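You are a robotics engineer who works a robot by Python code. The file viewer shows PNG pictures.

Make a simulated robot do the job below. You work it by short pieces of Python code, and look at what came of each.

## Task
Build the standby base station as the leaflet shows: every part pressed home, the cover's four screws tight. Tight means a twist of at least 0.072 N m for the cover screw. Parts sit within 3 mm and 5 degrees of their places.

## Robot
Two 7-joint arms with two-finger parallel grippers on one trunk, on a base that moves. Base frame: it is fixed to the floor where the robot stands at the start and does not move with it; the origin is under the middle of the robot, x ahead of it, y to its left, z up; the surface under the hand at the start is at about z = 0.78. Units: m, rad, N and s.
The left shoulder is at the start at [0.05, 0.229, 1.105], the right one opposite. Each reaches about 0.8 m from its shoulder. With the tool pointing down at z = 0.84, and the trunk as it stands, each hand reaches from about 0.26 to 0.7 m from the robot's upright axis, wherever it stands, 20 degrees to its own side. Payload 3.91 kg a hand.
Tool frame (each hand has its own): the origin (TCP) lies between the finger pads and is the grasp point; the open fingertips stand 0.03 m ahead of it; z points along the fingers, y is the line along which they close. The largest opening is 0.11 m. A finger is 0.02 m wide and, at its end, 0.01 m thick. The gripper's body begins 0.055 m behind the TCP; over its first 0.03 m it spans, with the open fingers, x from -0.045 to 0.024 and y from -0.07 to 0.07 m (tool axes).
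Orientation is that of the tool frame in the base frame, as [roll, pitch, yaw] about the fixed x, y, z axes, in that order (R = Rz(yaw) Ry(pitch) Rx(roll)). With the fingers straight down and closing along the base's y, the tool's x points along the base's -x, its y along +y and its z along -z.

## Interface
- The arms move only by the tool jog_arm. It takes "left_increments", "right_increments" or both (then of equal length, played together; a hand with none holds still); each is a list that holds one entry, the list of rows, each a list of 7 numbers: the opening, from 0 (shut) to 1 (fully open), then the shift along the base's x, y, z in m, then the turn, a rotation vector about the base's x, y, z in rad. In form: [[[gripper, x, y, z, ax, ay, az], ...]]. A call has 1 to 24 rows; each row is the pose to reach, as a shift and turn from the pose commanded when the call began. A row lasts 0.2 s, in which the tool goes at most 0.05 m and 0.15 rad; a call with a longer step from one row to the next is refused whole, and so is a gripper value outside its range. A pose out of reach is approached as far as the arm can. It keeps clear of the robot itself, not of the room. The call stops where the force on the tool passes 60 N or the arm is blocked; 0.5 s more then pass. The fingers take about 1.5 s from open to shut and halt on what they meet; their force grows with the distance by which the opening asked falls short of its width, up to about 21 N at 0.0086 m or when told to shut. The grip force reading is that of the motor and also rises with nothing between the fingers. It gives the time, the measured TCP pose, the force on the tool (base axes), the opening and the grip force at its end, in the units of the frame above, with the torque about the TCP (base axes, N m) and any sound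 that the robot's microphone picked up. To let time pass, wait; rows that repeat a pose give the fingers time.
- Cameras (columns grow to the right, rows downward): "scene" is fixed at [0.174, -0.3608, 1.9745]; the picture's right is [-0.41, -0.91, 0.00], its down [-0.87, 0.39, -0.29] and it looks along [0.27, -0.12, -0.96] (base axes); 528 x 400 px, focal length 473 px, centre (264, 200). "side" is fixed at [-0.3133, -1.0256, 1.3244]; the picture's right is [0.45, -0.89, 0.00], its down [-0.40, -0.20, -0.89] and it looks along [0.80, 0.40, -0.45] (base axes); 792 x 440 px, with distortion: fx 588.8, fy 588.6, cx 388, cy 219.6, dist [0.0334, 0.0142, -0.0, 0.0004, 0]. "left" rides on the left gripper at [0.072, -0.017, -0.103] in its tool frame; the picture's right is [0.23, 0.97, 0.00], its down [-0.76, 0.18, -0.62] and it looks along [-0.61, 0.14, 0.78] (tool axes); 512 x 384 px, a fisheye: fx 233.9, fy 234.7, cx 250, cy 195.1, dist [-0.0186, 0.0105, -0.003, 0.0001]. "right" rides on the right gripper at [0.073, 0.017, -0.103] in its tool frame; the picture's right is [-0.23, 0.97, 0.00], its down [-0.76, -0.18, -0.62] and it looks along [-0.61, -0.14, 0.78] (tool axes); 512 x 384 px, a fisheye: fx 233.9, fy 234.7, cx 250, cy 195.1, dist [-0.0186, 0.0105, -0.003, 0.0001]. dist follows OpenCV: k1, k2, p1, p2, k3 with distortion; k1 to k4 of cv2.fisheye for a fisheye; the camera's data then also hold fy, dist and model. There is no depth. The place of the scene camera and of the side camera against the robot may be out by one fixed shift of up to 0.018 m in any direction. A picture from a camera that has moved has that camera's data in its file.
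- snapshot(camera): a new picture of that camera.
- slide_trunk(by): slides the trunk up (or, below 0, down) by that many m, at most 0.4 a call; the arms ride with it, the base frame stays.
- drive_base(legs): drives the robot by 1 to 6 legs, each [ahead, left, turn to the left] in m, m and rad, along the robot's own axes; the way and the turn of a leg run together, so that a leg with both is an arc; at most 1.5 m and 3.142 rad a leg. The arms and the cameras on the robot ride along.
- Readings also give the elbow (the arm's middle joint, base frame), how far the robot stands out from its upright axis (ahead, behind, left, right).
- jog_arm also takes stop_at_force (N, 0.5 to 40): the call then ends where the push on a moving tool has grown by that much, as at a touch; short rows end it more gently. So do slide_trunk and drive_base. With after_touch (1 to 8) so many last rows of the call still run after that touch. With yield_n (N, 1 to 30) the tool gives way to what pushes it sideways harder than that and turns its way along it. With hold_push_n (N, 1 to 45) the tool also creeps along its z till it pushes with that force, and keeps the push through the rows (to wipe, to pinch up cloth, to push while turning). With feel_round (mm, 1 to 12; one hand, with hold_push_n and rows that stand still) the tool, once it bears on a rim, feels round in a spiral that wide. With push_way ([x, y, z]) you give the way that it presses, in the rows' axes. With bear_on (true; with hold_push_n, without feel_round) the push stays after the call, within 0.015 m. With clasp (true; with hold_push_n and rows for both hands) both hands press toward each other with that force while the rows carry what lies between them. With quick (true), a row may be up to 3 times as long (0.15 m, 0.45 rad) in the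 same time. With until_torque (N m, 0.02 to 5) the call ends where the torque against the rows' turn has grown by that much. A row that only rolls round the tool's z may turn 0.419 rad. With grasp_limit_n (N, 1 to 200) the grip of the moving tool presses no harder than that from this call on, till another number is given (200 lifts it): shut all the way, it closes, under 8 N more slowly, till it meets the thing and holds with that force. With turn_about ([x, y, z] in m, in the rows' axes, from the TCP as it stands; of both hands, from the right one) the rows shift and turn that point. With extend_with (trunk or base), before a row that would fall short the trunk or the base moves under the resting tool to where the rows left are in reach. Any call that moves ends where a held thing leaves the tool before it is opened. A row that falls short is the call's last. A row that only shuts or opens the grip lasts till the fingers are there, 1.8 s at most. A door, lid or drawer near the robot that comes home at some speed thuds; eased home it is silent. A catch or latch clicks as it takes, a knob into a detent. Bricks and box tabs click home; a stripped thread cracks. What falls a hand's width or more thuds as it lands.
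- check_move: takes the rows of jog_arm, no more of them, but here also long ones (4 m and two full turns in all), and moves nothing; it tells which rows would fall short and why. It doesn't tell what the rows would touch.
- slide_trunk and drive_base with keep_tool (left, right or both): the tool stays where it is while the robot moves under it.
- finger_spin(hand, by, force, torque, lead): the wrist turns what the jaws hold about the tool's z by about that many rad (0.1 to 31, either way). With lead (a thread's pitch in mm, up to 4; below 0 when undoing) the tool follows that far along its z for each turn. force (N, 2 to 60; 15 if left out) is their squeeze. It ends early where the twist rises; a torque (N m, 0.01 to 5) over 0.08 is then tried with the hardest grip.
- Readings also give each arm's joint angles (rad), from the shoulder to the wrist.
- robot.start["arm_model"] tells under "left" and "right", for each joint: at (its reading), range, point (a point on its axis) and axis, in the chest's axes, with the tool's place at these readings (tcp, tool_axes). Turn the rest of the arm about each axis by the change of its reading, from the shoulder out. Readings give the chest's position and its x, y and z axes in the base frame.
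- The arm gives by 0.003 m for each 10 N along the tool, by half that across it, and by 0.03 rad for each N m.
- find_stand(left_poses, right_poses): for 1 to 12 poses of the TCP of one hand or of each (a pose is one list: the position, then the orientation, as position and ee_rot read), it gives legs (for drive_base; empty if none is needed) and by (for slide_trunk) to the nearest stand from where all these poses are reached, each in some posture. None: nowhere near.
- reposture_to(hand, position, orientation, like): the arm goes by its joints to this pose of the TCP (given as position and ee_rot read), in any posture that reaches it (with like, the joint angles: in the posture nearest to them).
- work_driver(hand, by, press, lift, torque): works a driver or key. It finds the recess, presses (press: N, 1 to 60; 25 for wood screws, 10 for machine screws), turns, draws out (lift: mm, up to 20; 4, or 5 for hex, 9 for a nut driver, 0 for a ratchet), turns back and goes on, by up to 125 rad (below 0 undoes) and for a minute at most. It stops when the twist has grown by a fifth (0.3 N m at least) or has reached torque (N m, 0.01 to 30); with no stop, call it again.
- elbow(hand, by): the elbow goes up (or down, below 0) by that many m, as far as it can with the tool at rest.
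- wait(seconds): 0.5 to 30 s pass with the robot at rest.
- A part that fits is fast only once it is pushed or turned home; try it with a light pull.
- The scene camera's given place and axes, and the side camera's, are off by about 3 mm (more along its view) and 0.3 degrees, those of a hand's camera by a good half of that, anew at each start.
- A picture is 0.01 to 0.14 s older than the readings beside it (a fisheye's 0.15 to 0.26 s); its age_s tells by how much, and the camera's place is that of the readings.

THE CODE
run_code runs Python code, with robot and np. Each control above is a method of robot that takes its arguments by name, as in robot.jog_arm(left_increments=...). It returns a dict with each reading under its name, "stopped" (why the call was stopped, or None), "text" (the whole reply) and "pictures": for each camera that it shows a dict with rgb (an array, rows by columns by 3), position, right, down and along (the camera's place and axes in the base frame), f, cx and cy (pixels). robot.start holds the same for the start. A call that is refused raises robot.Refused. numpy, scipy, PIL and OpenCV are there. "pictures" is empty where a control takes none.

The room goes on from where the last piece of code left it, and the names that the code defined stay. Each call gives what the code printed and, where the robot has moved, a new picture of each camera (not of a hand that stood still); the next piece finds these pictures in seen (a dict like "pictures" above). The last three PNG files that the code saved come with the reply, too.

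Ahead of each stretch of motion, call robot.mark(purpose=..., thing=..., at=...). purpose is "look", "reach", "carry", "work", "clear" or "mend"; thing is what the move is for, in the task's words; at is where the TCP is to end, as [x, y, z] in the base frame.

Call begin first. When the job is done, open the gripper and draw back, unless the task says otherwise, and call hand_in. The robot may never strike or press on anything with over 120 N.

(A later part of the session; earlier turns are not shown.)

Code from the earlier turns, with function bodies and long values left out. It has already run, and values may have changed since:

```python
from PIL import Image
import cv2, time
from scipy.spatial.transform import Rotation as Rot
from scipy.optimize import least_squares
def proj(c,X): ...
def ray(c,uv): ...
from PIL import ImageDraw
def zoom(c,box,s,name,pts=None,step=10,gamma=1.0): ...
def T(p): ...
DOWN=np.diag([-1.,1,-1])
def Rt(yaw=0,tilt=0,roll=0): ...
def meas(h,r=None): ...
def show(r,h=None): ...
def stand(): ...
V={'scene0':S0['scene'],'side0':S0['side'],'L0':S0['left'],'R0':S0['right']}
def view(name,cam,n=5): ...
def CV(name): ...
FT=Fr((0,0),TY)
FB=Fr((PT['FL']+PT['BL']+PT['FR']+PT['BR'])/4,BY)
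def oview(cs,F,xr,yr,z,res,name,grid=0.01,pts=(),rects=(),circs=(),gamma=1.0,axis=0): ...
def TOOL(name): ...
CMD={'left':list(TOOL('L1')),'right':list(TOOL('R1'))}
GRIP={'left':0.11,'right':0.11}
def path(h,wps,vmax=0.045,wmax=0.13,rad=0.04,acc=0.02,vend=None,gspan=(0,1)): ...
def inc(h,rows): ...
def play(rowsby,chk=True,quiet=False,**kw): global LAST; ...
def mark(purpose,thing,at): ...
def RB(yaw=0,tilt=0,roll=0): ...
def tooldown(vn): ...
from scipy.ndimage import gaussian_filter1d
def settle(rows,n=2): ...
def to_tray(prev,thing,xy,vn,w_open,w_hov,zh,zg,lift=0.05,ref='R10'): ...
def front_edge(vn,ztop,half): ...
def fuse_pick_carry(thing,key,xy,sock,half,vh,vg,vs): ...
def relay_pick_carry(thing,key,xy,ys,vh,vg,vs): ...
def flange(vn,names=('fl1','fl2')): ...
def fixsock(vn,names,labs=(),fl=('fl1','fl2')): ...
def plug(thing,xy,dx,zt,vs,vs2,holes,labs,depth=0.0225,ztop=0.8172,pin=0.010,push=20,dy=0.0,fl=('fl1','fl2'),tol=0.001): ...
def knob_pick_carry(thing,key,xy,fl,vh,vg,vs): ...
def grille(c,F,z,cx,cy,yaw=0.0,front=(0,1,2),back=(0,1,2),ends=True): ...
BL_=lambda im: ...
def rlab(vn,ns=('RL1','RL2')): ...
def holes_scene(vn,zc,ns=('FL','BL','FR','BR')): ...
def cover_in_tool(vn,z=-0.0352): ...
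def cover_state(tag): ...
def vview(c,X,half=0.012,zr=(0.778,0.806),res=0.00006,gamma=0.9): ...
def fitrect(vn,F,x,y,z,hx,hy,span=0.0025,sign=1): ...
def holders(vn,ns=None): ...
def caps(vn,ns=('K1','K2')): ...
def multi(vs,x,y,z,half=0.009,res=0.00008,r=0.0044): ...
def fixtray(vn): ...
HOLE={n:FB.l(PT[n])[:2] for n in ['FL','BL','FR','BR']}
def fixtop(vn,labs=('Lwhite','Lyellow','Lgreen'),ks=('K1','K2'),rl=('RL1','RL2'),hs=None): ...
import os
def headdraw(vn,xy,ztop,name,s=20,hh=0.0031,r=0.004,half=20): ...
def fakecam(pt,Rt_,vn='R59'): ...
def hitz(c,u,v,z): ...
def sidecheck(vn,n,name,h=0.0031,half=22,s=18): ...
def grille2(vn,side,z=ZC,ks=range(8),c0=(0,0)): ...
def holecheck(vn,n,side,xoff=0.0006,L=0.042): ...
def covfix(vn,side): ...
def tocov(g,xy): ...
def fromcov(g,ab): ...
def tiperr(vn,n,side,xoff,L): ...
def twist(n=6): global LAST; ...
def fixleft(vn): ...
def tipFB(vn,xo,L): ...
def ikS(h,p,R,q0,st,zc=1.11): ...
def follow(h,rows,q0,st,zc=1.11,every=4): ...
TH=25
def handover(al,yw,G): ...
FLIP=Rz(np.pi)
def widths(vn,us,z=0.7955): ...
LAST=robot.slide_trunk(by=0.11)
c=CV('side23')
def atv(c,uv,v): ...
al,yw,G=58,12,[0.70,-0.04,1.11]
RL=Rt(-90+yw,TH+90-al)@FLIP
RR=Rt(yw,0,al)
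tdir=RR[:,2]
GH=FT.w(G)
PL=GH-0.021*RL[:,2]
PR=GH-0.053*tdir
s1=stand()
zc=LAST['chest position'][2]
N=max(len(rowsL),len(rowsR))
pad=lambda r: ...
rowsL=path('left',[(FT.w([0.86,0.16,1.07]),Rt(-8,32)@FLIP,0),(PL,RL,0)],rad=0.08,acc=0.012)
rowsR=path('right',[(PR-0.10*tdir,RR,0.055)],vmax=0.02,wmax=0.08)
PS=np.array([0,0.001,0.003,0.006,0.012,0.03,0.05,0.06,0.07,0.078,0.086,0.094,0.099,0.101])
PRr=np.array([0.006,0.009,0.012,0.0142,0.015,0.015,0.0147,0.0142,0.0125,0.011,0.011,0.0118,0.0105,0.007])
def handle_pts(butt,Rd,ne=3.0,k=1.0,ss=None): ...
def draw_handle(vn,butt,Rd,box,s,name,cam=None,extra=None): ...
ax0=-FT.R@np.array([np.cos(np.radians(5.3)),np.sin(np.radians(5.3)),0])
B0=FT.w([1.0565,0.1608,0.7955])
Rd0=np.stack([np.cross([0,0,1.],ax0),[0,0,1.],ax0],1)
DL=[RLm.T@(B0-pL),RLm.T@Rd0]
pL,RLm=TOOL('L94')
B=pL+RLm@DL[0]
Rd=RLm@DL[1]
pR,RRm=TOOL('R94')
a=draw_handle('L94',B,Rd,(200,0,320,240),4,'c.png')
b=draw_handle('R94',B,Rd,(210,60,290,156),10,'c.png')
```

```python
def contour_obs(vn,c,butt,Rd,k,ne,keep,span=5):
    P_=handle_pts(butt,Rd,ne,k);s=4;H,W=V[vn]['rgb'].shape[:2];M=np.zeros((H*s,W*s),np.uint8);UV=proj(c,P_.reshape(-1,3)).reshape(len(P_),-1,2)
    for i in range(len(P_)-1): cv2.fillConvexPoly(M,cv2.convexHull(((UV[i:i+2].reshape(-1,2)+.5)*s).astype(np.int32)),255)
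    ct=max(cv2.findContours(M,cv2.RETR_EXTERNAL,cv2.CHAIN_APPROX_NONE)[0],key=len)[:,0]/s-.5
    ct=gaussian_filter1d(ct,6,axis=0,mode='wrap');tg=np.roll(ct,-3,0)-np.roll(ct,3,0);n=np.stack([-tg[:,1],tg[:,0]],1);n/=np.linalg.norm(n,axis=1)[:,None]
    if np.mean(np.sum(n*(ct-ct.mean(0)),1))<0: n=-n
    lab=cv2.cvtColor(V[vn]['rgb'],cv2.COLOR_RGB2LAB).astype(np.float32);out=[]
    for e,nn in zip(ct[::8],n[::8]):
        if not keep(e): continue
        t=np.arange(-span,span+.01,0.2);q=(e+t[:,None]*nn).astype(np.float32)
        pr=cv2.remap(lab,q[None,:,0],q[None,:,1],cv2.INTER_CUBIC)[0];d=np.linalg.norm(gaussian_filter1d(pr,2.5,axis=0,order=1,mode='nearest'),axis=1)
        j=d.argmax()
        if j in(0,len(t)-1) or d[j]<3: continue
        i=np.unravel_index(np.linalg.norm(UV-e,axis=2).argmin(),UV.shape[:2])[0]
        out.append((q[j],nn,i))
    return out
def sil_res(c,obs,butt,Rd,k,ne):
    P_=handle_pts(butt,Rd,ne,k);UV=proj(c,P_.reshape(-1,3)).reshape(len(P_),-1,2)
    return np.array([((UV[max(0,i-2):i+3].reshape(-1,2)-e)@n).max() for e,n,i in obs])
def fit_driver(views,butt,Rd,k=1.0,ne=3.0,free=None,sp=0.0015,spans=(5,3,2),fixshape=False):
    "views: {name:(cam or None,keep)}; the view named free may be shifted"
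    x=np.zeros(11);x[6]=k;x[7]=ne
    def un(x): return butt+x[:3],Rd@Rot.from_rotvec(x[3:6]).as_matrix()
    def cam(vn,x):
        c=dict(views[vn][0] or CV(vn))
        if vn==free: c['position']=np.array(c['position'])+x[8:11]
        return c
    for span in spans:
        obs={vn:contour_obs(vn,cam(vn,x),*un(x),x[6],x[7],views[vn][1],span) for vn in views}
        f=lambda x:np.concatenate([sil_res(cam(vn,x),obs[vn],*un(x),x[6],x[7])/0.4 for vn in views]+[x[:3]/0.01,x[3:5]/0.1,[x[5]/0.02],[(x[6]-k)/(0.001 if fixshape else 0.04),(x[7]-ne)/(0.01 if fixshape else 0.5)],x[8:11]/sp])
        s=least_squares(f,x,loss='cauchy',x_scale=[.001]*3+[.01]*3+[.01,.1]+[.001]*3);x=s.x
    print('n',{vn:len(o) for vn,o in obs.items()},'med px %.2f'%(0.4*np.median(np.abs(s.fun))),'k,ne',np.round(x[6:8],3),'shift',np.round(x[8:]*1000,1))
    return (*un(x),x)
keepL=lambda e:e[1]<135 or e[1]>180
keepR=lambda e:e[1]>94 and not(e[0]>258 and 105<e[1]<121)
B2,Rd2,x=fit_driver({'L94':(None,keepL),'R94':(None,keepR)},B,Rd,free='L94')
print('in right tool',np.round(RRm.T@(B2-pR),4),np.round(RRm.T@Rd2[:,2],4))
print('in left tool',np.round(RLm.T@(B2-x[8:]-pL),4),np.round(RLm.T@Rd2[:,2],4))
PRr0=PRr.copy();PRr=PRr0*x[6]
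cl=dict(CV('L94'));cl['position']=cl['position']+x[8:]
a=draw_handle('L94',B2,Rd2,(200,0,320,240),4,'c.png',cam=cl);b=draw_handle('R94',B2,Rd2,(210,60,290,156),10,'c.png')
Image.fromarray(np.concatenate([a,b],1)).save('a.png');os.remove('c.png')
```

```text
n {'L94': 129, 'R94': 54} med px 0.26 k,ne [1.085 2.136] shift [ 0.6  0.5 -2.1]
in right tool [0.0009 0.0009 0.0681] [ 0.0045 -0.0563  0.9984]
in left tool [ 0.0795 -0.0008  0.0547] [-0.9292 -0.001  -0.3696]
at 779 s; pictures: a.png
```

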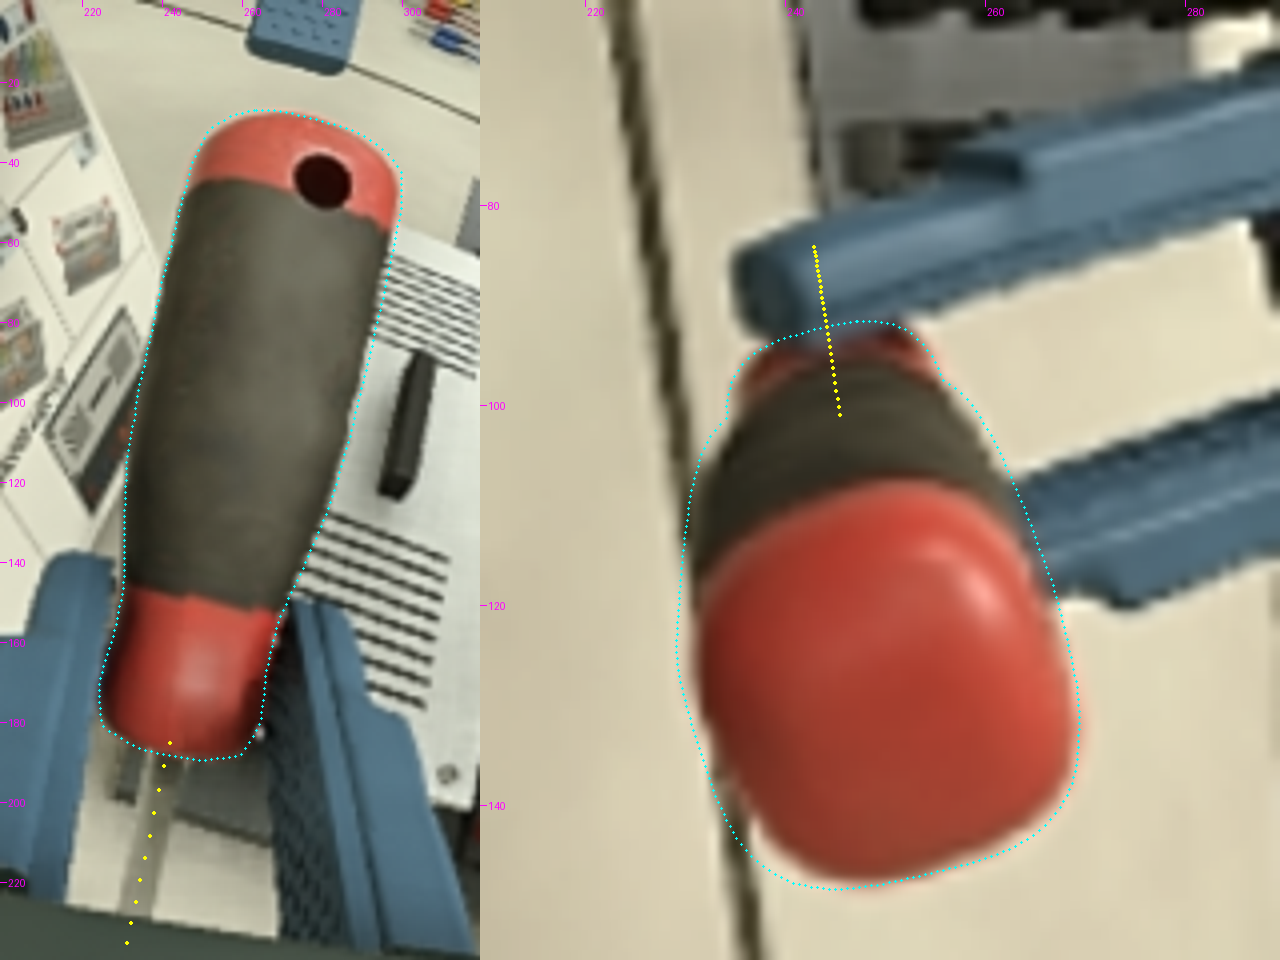

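```python
KD,NE=1.0,float(x[7]);SH=x[8:].copy()
def align(R,zax):
    a=np.cross(R[:,2],zax);return Rot.from_rotvec(a/np.linalg.norm(a)*np.arcsin(np.linalg.norm(a))).as_matrix()@R
Rg=align(RRm,Rd2[:,2]);p0,R0=CMD['right']
off=p0-pR;Roff=R0@RRm.T
mark('reach','screwdriver',B2+0.036*Rd2[:,2])
rows=settle(path('right',[(B2+0.012*Rd2[:,2]+0.5*off,Rg,0.05)],vmax=0.025,acc=0.008,vend=0.005),2)
play({'right':rows})
view('L95','left',10);view('R95','right',10)
Image.fromarray(V['R95']['rgb']).resize((1024,768),Image.BICUBIC).save('a.png')
zoom(V['L95'],(200,0,320,130),7,'b.png',step=20)
```

```text
read-cmd right [ 1.1  1.1 -0.8] [-0.6  3.8 -1.5]
t 780.4 stopped: None
  right T [ 0.714  -0.0992  1.1485] roll,-tilt,yaw [54.75  0.34 11.94] F [-0.2  0.3 -0.5] tq [-0.01, 0.0, -0.02] w 0.0499 g 0.0 q [ 1.44  0.4  -1.16  1.6   2.01 -1.14  0.92]
   | right joints allow a turn about the tool's z of: [2.618, -4.014]
   | stops so far: 1
at 780 s; pictures: scene, right, side, a.png, b.png
```

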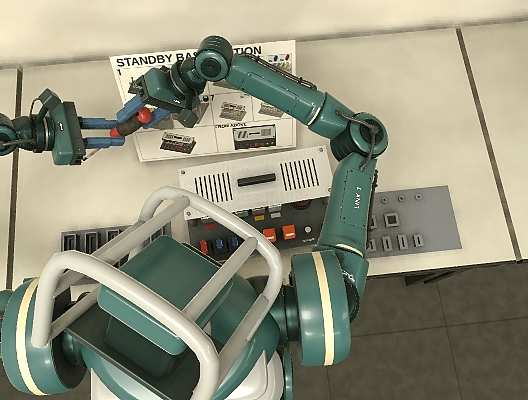

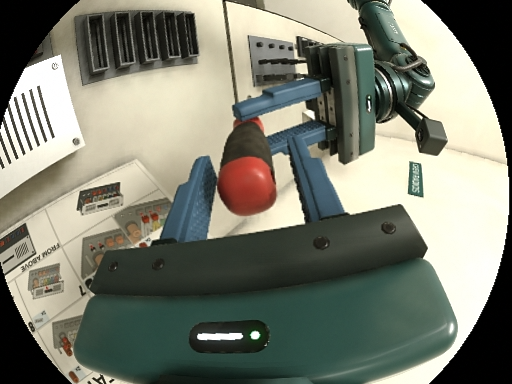

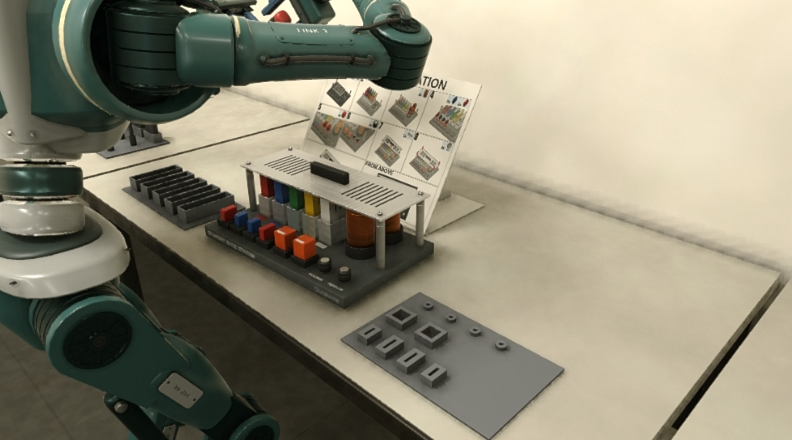

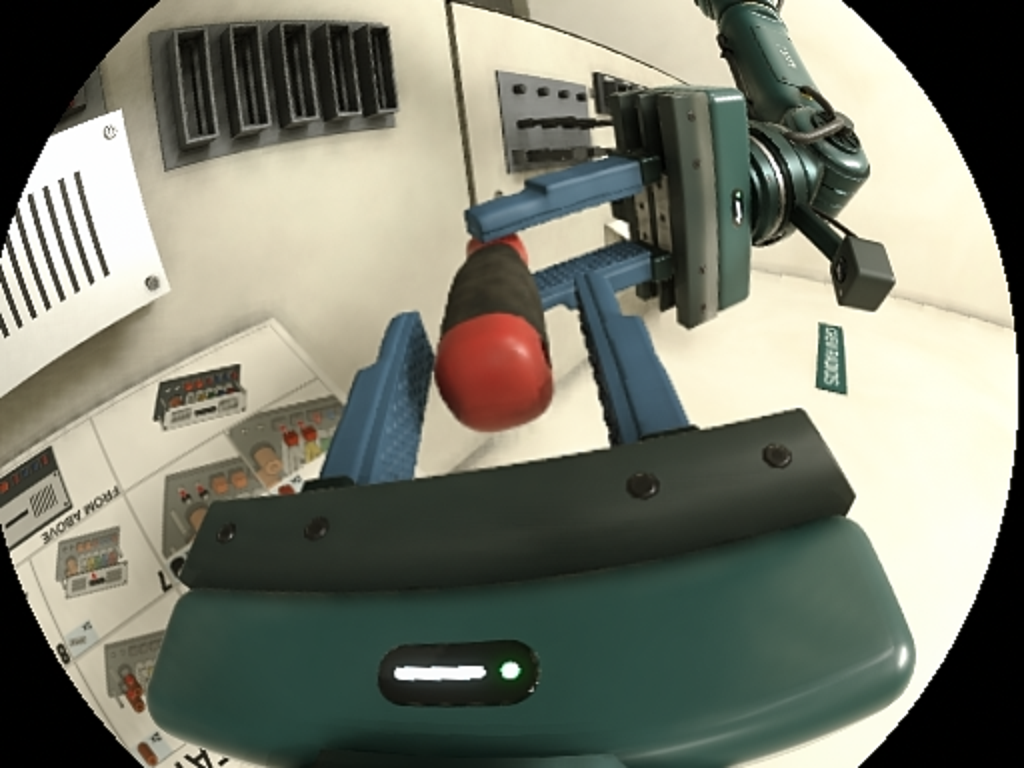

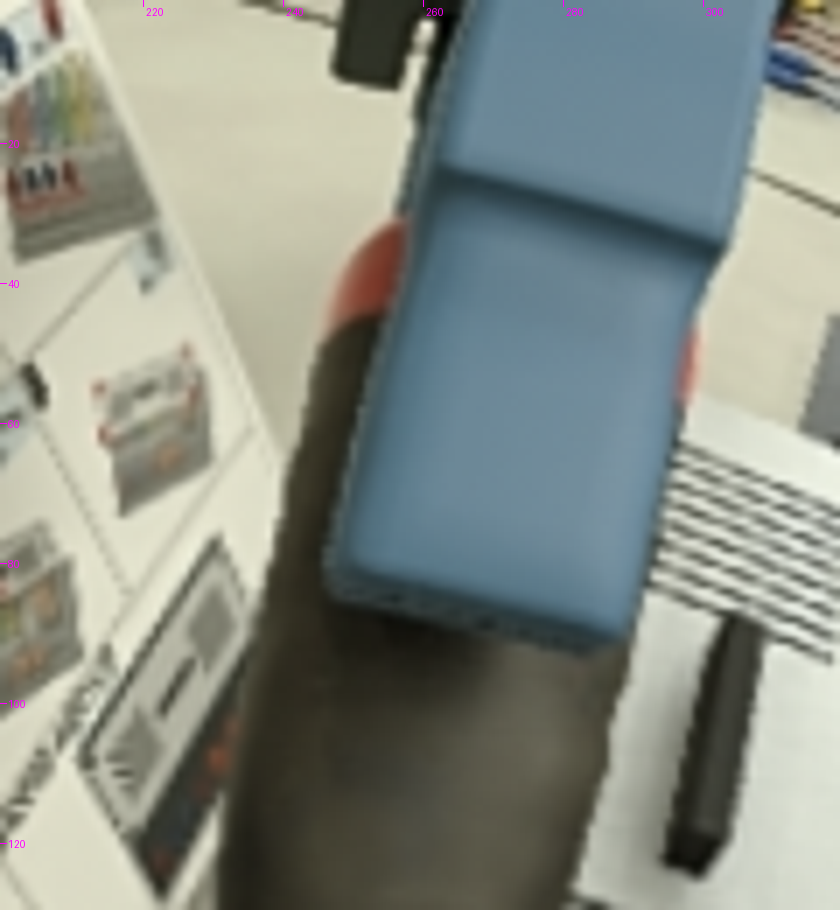

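```python
PRr=PRr0.copy()
keepR=lambda e:e[1]>122 and not(e[0]>262 and 130<e[1]<158)
B3,Rd3,x3=fit_driver({'L94':(None,keepL),'R95':(None,keepR)},B2,Rd2,k=1.085,ne=2.14,free='L94')
pR,RRm=TOOL('R95')
print('in right tool',np.round(RRm.T@(B3-pR),4),np.round(RRm.T@Rd3[:,2],4))
print('in left tool',np.round(RLm.T@(B3-x3[8:]-pL),4),np.round(RLm.T@Rd3[:,2],4))
PRr=PRr0*x3[6]*0.96
cl=dict(CV('L95'));cl['position']=cl['position']+x3[8:]
w=V['R95']['read']['right_gripper_width']/2
ex=[pR+RRm@[sx*0.010,yy,z] for sx in(-1,1) for yy in(w,w+0.01) for z in np.arange(-0.03,0.0301,0.002)]
a=draw_handle('L95',B3,Rd3,(220,0,330,130),7,'c.png',cam=cl,extra=ex);b=draw_handle('R95',B3,Rd3,(210,90,290,220),7,'c.png')
Image.fromarray(np.concatenate([a,b],1)).save('a.png');os.remove('c.png');PRr=PRr0.copy()
```

```text
n {'L94': 125, 'R95': 93} med px 0.27 k,ne [1.04  2.834] shift [ 1.7 -0.5 -4. ]
in right tool [-0.0009 -0.0017 -0.0119] [0.0019 0.0013 1.    ]
in left tool [ 0.0794 -0.0013  0.0546] [-0.9286  0.0022 -0.371 ]
at 780 s; pictures: a.png
```

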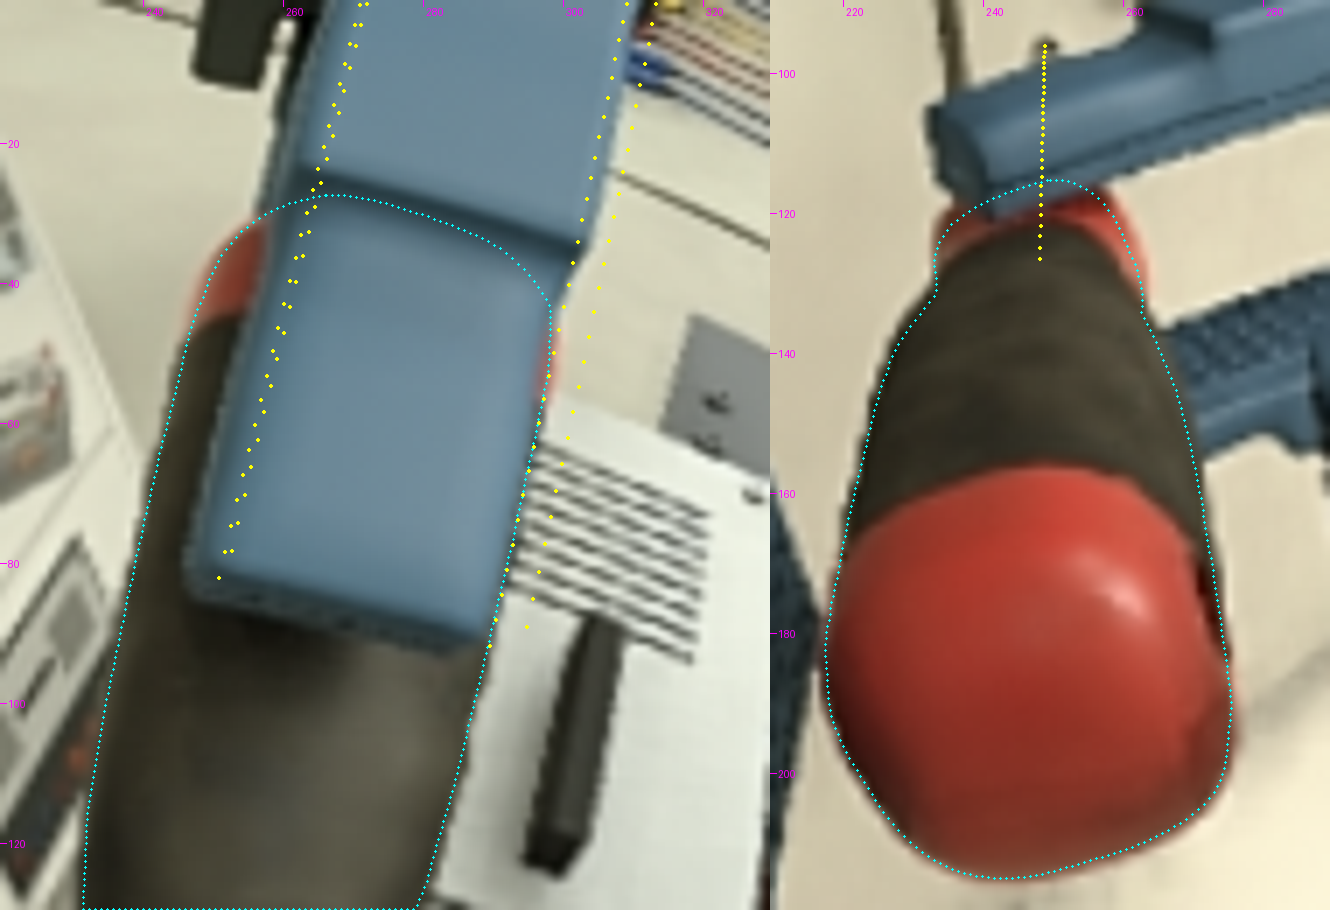

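```python
p0,R0=CMD['right'];d=RRm@np.array([0.0,-0.0014,0.024])
rows=path('right',[(p0+d,R0,0.042)],vmax=0.02,acc=0.007,vend=0.005)
play({'right':settle(rows,1)})
view('L96','left',8);view('R96','right',8)
keepR=lambda e:140<e[1]<225 and not(e[0]>262 and e[1]<175)
zoom(V['L96'],(200,0,330,180),5,'b.png',step=20)
Image.fromarray(V['R96']['rgb']).resize((1024,768),Image.BICUBIC).save('a.png')
```

```text
read-cmd right [0.3 1.5 0.6] [ 1.4  4.2 -0.5]
t 782.0 stopped: None
  right T [ 0.7093 -0.0804  1.135 ] roll,-tilt,yaw [54.87  0.34 11.99] F [-0.7  0.3 -0.4] tq [-0.04, -0.01, 0.01] w 0.0422 g 0.1 q [ 1.42  0.36 -1.19  1.59  1.98 -1.11  0.93]
   | right joints allow a turn about the tool's z of: [2.618, -4.014]
   | stops so far: 1
at 782 s; pictures: scene, right, side, b.png, a.png
```

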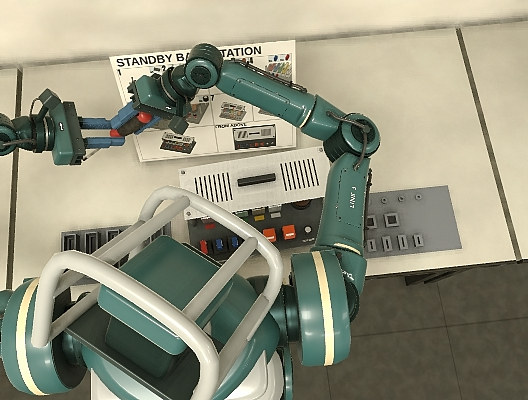

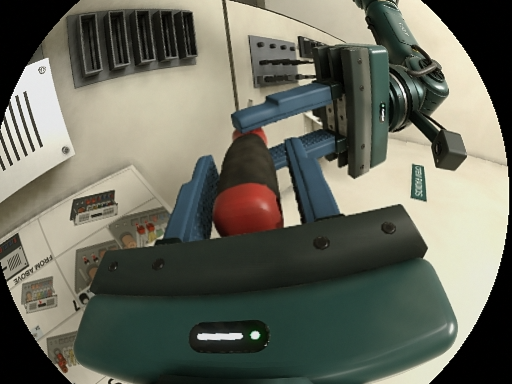

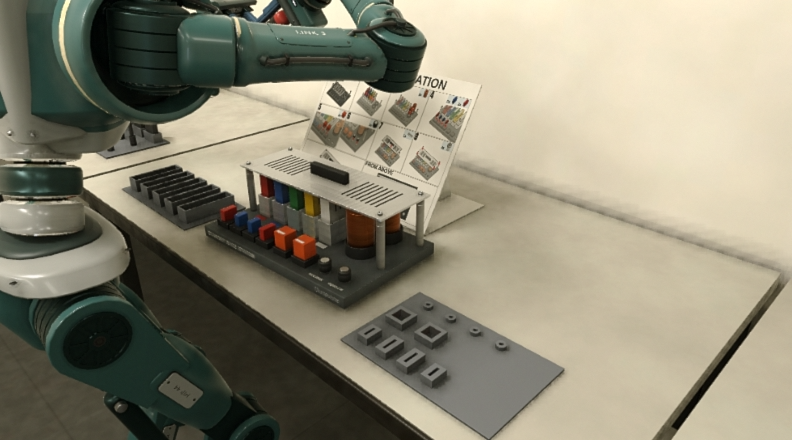

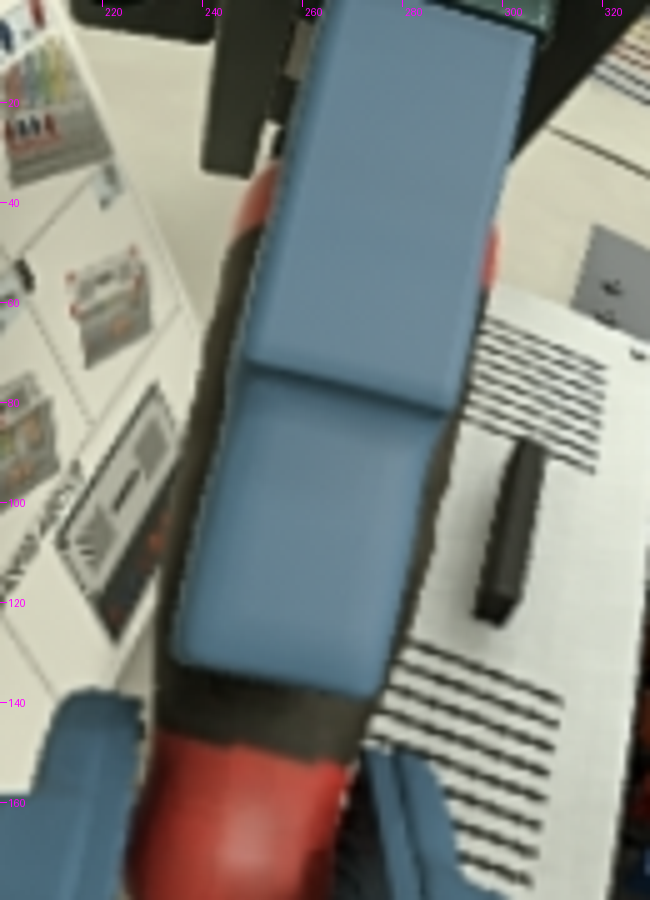

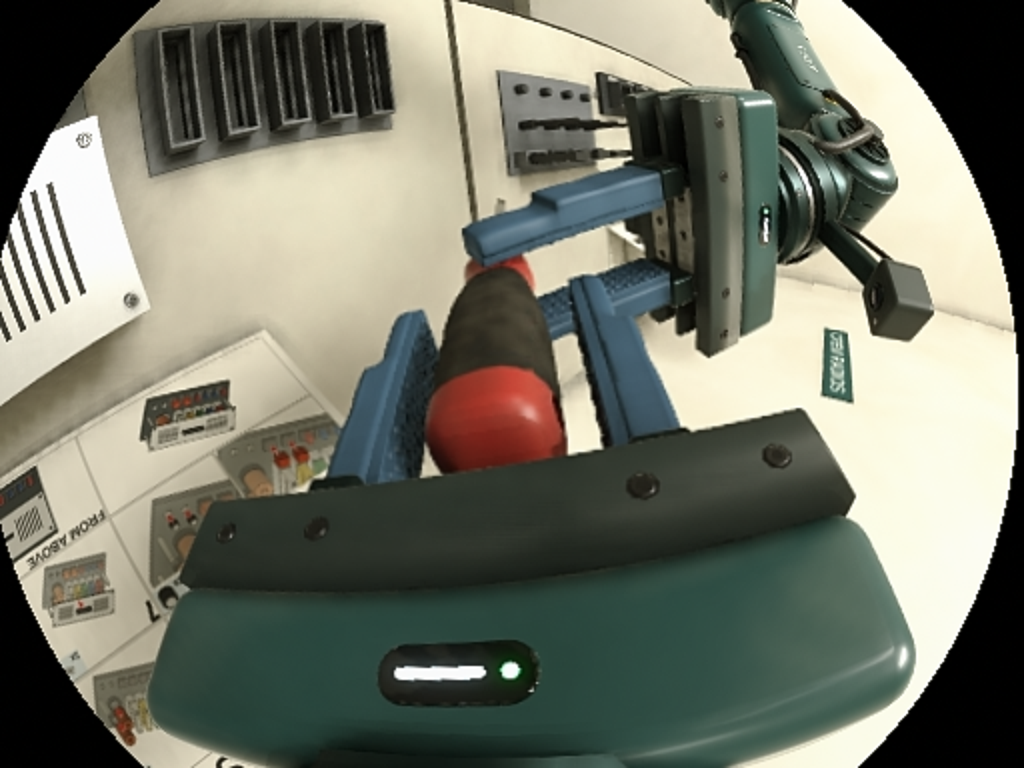

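```python
keepR=lambda e:128<e[1]<222 and not(e[0]>258 and 142<e[1]<175) and not(e[0]<226 and 175<e[1]<215) and not(238<e[0]<264 and e[1]<134)
B4,Rd4,x4=fit_driver({'L94':(None,keepL),'R96':(None,keepR)},B3,Rd3,k=1.04,ne=2.83,free='L94',sp=0.003,fixshape=True)
pR,RRm=TOOL('R96')
print('in right tool',np.round(RRm.T@(B4-pR),4),np.round(RRm.T@Rd4[:,2],4))
print('in left tool',np.round(RLm.T@(B4-x4[8:]-pL),4),np.round(RLm.T@Rd4[:,2],4))
PRr=PRr0*1.03
cl=dict(CV('L96'));cl['position']=cl['position']+x4[8:]
w=V['R96']['read']['right_gripper_width']/2
ex=[pR+RRm@[sx*0.010,yy,z] for sx in(-1,1) for yy in(w,w+0.01) for z in np.arange(-0.03,0.0301,0.002)]
a=draw_handle('L96',B4,Rd4,(215,20,325,160),7,'c.png',cam=cl,extra=ex)
ex=[pR+RRm@[0.010,sy*yy,z] for sy in(-1,1) for yy in(w,w+0.01) for z in np.arange(-0.03,0.0301,0.002)]
b=draw_handle('R96',B4,Rd4,(180,95,325,235),7,'c.png',extra=ex)
Image.fromarray(a).save('a.png');Image.fromarray(b).save('b.png');os.remove('c.png');PRr=PRr0.copy()
```

```text
n {'L94': 126, 'R96': 51} med px 0.27 k,ne [1.04  2.829] shift [ 1.3  1.4 -3.7]
in right tool [ 0.0001 -0.0007 -0.034 ] [0.001  0.0083 1.    ]
in left tool [ 0.0794 -0.0012  0.055 ] [-0.9253  0.0022 -0.3792]
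at 782 s; pictures: a.png, b.png
```

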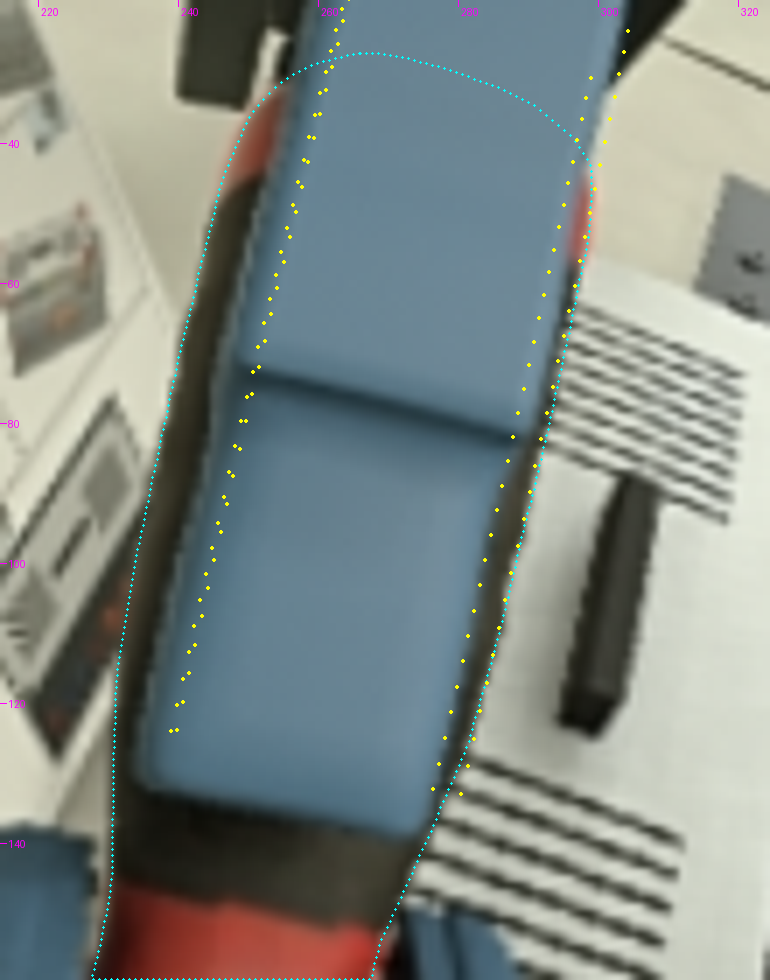

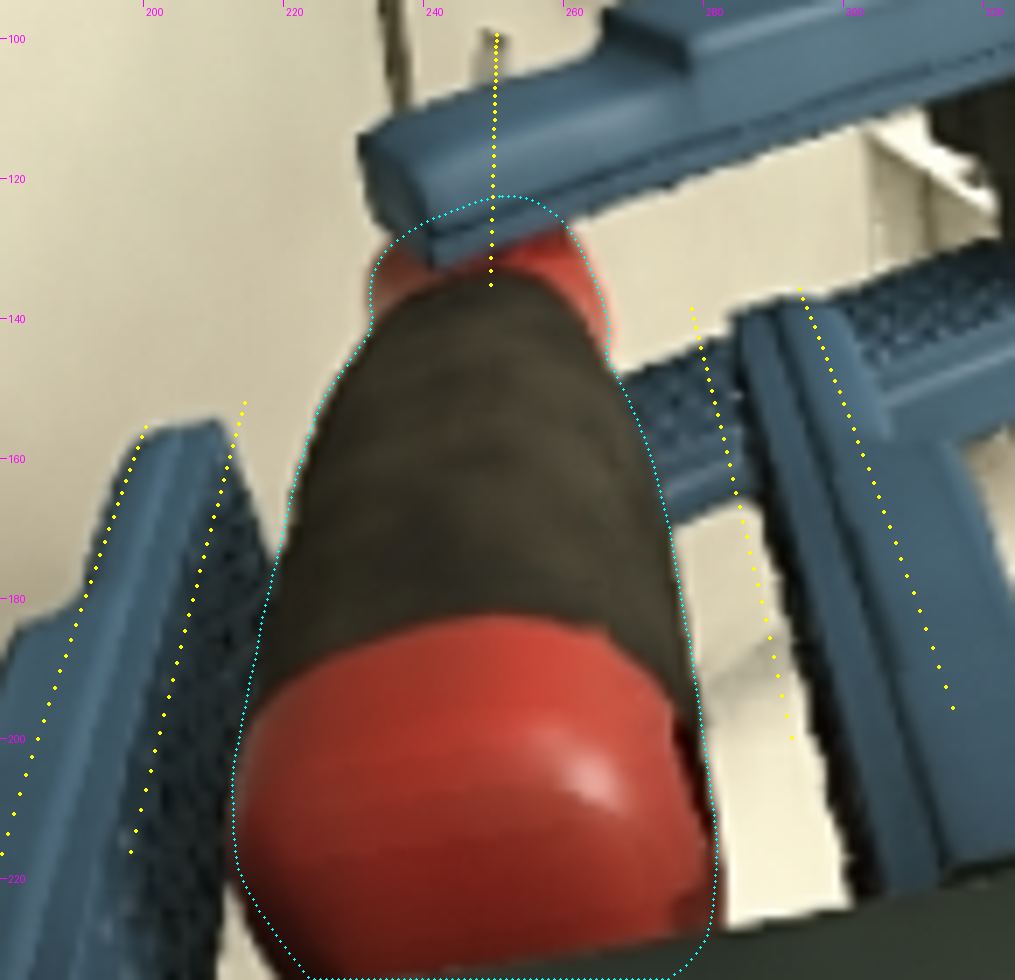

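```python
p0,R0=CMD['right'];p1=p0+RRm@np.array([0.0013,-0.0005,0.0])
play({'right':[(p1,R0,0.040),(p1,R0,0.038),(p1,R0,0.0),(p1,R0,0.0)]},chk=False)
print(LAST['left_force'],LAST['left_ft_torque'])
view('L97','left',8);view('R97','right',8)
zoom(V['L97'],(200,0,330,180),5,'b.png',step=20)
```

```text
read-cmd right [ 1.2  1.9 -0.2] [ 1.4  4.2 -0.5]
t 783.3 stopped: None
  right T [ 0.7089 -0.0805  1.1338] roll,-tilt,yaw [54.87  0.34 11.99] F [-0.4  1.2  2.7] tq [0.01, -0.01, 0.0] w 0.0291 g 21.0 q [ 1.42  0.36 -1.18  1.6   1.98 -1.1   0.93]
   | right joints allow a turn about the tool's z of: [2.618, -4.014]
   | stops so far: 1
[-0.6, -1.6, -2.3] [0.03, -0.03, 0.06]
at 783 s; pictures: scene, right, side, b.png
```

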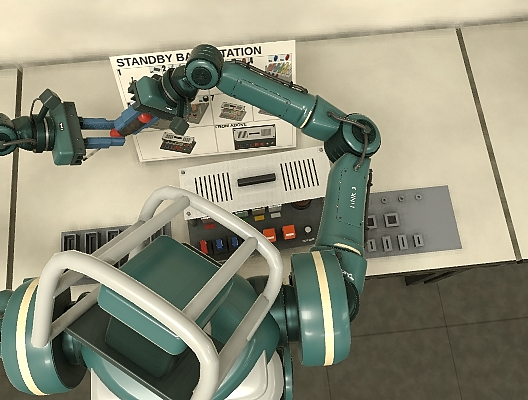

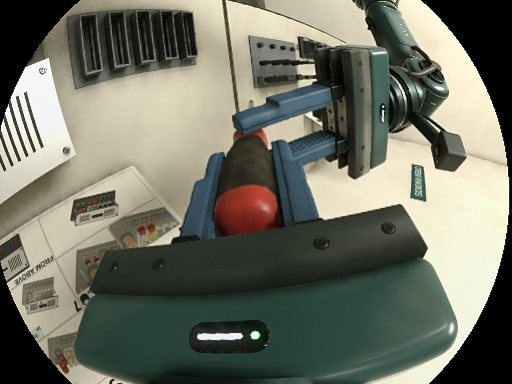

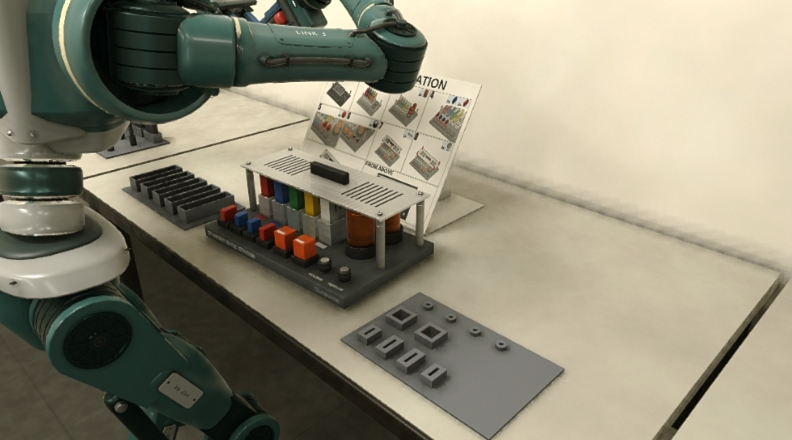

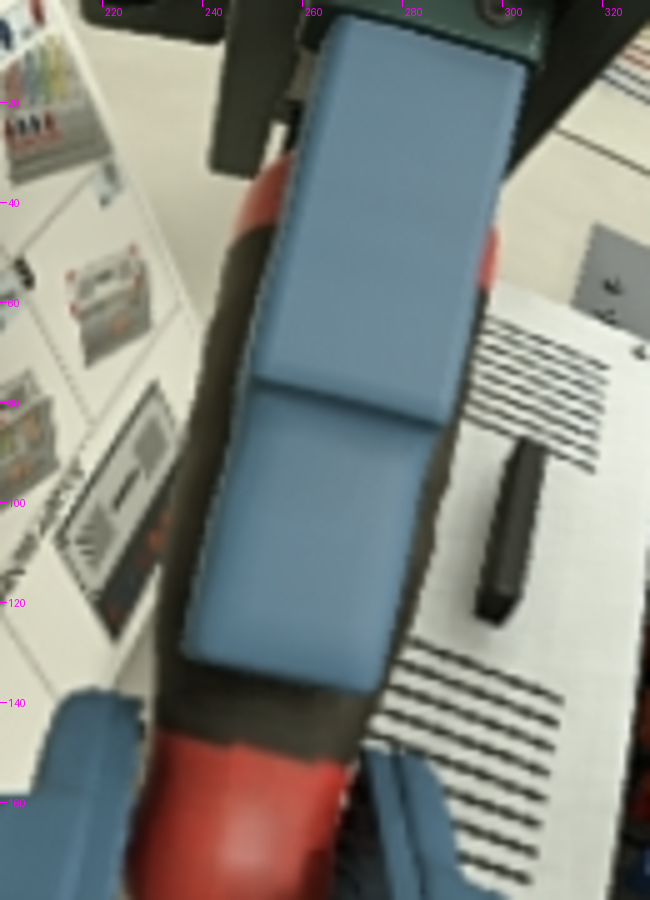

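```python
HO={'L':[CMD['left'][0].copy(),CMD['left'][1].copy()],'R':[CMD['right'][0].copy(),CMD['right'][1].copy()],'Lm':meas('left'),'Rm':meas('right')}
pl,Rl=CMD['left']
mark('clear','screwdriver',pl-0.085*Rl[:,2])
rows=[(pl,Rl,0.05),(pl,Rl,0.05)]
GRIP['left']=0.05
rows+=path('left',[(pl-0.085*Rl[:,2],Rl,0.05)],vmax=0.03,acc=0.01)
play({'left':settle(rows,1)},quiet=True);show(LAST)
view('L98','left',10);view('R98','right',10)
LD=0.173
tg=FB.w([*HOLE['FL'],0.9075+LD+0.02]);pr,Rr=CMD['right']
mark('carry','screwdriver',tg-[0,0,0.014])
rowsR=settle(path('right',[(tg+FT.R@np.array([0.02,0,0.04]),RB(0,0,8),0.0),(tg,RB(),0.0)],vmax=0.03,wmax=0.11,rad=0.05,vend=0.006),2)
for p,R,w in rowsR[::2]: print(np.round(T(p),3),np.round(T(p+R@[0,0,LD]),3))
print(robot.check_move(right_increments=[inc('right',rowsR)])['text'])
zoom(V['R98'],(210,85,290,165),10,'a.png')
```

```text
t 785.7 stopped: None
  left T [0.68   0.0466 1.1683] roll,-tilt,yaw [  0.09  56.89 102.42] F [ 0.  -0.4  0.2] tq [-0.01, 0.0, 0.0] w 0.0497 g 0.0 q [ 1.26  1.34 -0.93  2.01 -0.86  1.13 -0.73]
  right T [ 0.709  -0.0807  1.1333] roll,-tilt,yaw [54.75  0.34 11.99] F [-0.1 -0.4  0.1] tq [-0.08, -0.01, -0.04] w 0.0291 g 20.8 q [ 1.42  0.36 -1.19  1.6   1.97 -1.11  0.93]
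   | left joints allow a turn about the tool's z of: [2.269, -3.84]
   | stops so far: 1
[ 0.702 -0.086  1.134] [0.674 0.048 1.028]
[ 0.674 -0.101  1.136] [0.654 0.009 1.004]
[ 0.646 -0.117  1.138] [ 0.633 -0.037  0.985]
[ 0.617 -0.133  1.139] [ 0.612 -0.086  0.973]
[ 0.593 -0.143  1.128] [ 0.592 -0.126  0.955]
[ 0.581 -0.143  1.104] [ 0.581 -0.141  0.931]
[ 0.579 -0.143  1.1  ] [ 0.579 -0.143  0.927]
every row is in reach
at 786 s; pictures: scene, left, side, a.png
```

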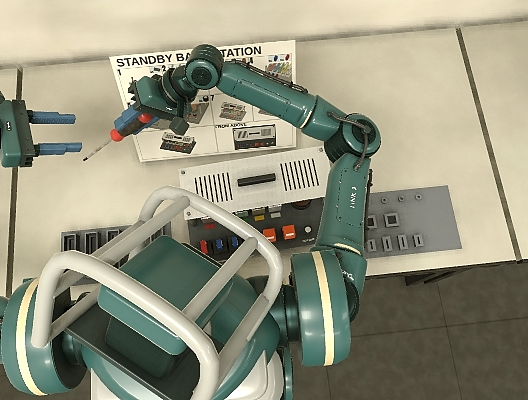

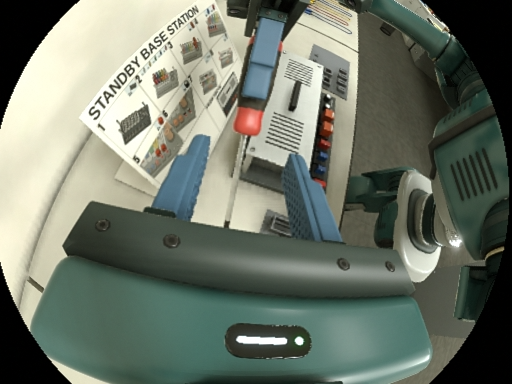

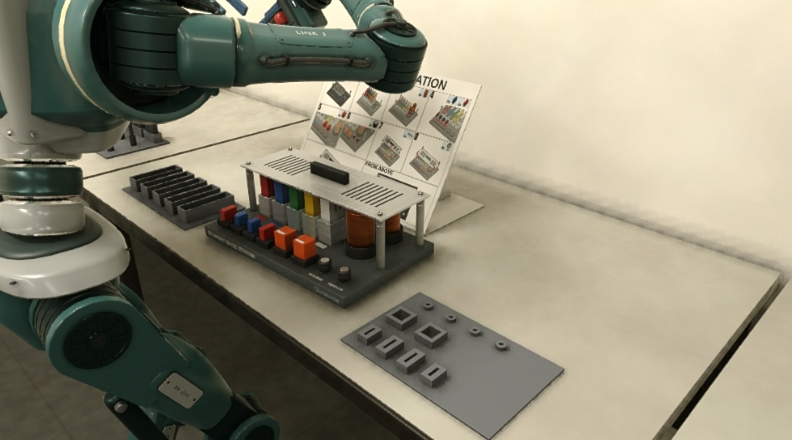

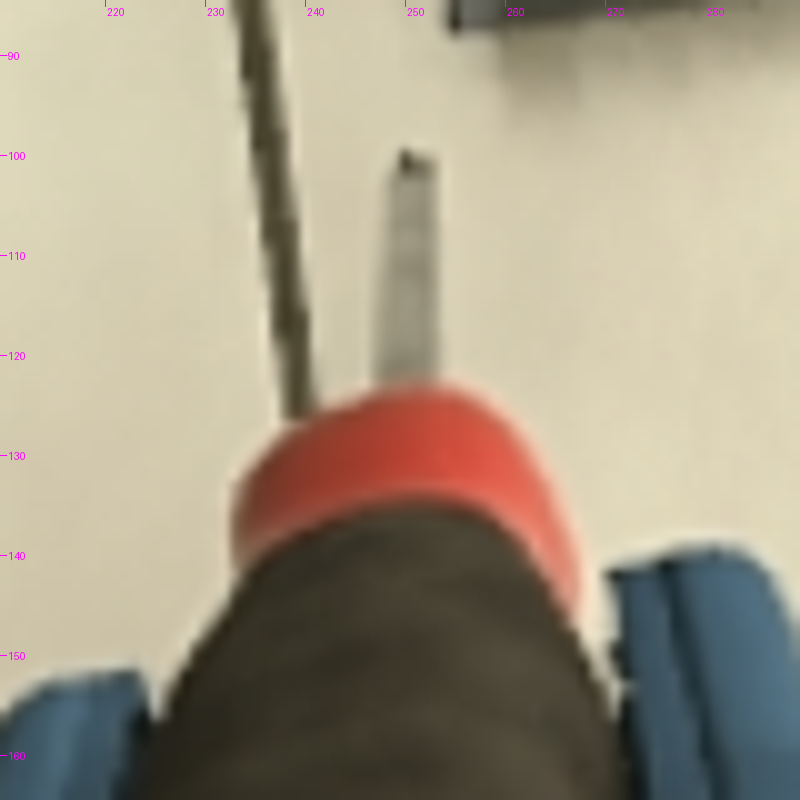

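```python
view('scene98','scene',16)
pR,RRm=TOOL('R98')
# frame along the tool: x' = tool z, y' = tool x (left camera), and tool y (scene camera)
class Fr:
    def __init__(s,o,R): s.o=np.array(o);s.R=np.array(R)
    def w(s,p): return s.o+s.R@np.array(p)
    def l(s,p): return s.R.T@(np.array(p)-s.o)
F1=Fr(pR,np.stack([RRm[:,2],RRm[:,0],RRm[:,1]],1))
oview(['L98'],F1,(-0.05,0.19),(-0.025,0.025),0.0,0.00022,'a.png',pts=[(z,0) for z in np.arange(-0.04,0.181,0.02)])
c=CV('scene98');uv=proj(c,np.array([pR+RRm@[0,0,z] for z in(0.03,0.065,0.12,0.16,0.17,0.18)]))
zoom(V['scene98'],(72,110,140,170),14,'b.png',pts=uv);print(uv)
print(np.round(RRm.T@(CV('L98')['position']-pR),4))
```

```text
[[123.56628 127.63721]
 [112.50057 136.17933]
 [ 95.88341 149.00685]
 [ 84.35346 157.90733]
 [ 81.54034 160.0789 ]
 [ 78.75417 162.22967]]
[-0.0126  0.226   0.0588]
at 786 s; pictures: a.png, b.png
```

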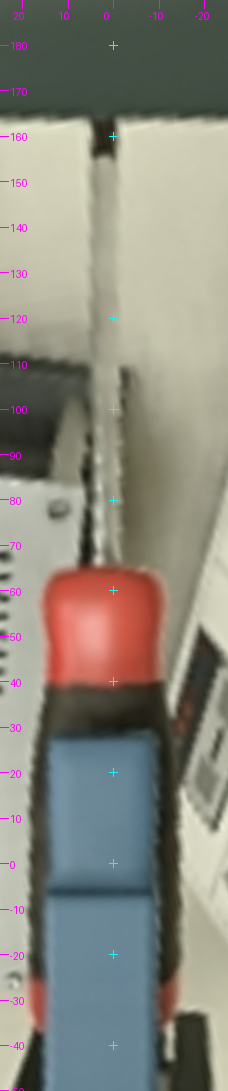

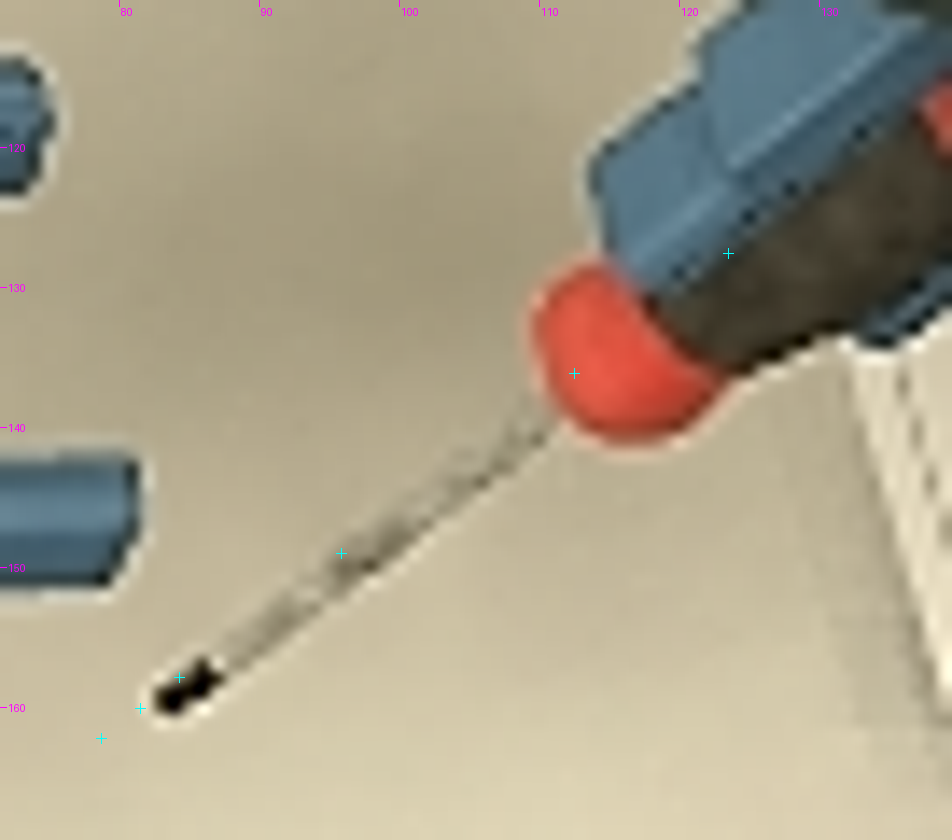

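```python
c=tooldown('R98');print(proj(c,np.array([DOWN@[x_,0,z_] for x_,z_ in((0,0.169),(0.003,0.165),(0,0.11))])))
LD=0.169
tg=FB.w([*HOLE['FL'],0.9075+LD+0.014]);pr,Rr=CMD['right']
rowsR=settle(path('right',[(tg+FT.R@np.array([0.02,0,0.045]),RB(0,0,8),0.0),(tg,RB(),0.0)],vmax=0.03,wmax=0.11,rad=0.05,vend=0.005),2)
play({'right':rowsR})
view('R99','right',12);view('side25','side',12);view('L99','left',10)
fixleft('R99')
c=CV('R99');hd=FB.w([*HOLE['FL'],0.9075]);p,R=TOOL('R99')
zoom(c,(230,80,270,120),20,'a.png',step=5,pts=proj(c,np.array([hd,p+R@[0,0,LD]])))
c=CV('side25');uv=proj(c,np.array([hd,p+R@[0,0,LD]]));u,v=uv[0].astype(int)
zoom(c,(u-25,v-40,u+25,v+12),16,'b.png',pts=uv,step=5)
```

```text
[[249.66499 101.16753]
 [249.07345  99.72288]
 [249.57982 117.47937]]
  read-cmd right [1.8 1.6 0.7] [-6.4 -2.4 -1.8]
t 788.9 stopped: None
  right T [ 0.5809 -0.1414  1.0912] roll,-tilt,yaw [-0.38 -0.11  3.74] F [ 0.7  0.3 -0.2] tq [0.01, -0.03, 0.02] w 0.0291 g 21.7 q [ 1.86  0.2  -1.53  1.96  1.87 -1.56  1.68]
   | right joints allow a turn about the tool's z of: [1.92, -4.712]
   | stops so far: 1
R99 pnp 5 pts rms px 0.07 shift T [ 1.1 -0.  -1.1] [ 0.2 -0.3  0.3]
R99 pnp 5 pts rms px 0.07 shift T [ 1.1 -0.  -1.1] [ 0.2 -0.3  0.3]
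R99 tool [-0.0488  0.1678  1.0907] [-0.29 -0.03 -0.1 ]
at 789 s; pictures: scene, right, side, a.png, b.png
```

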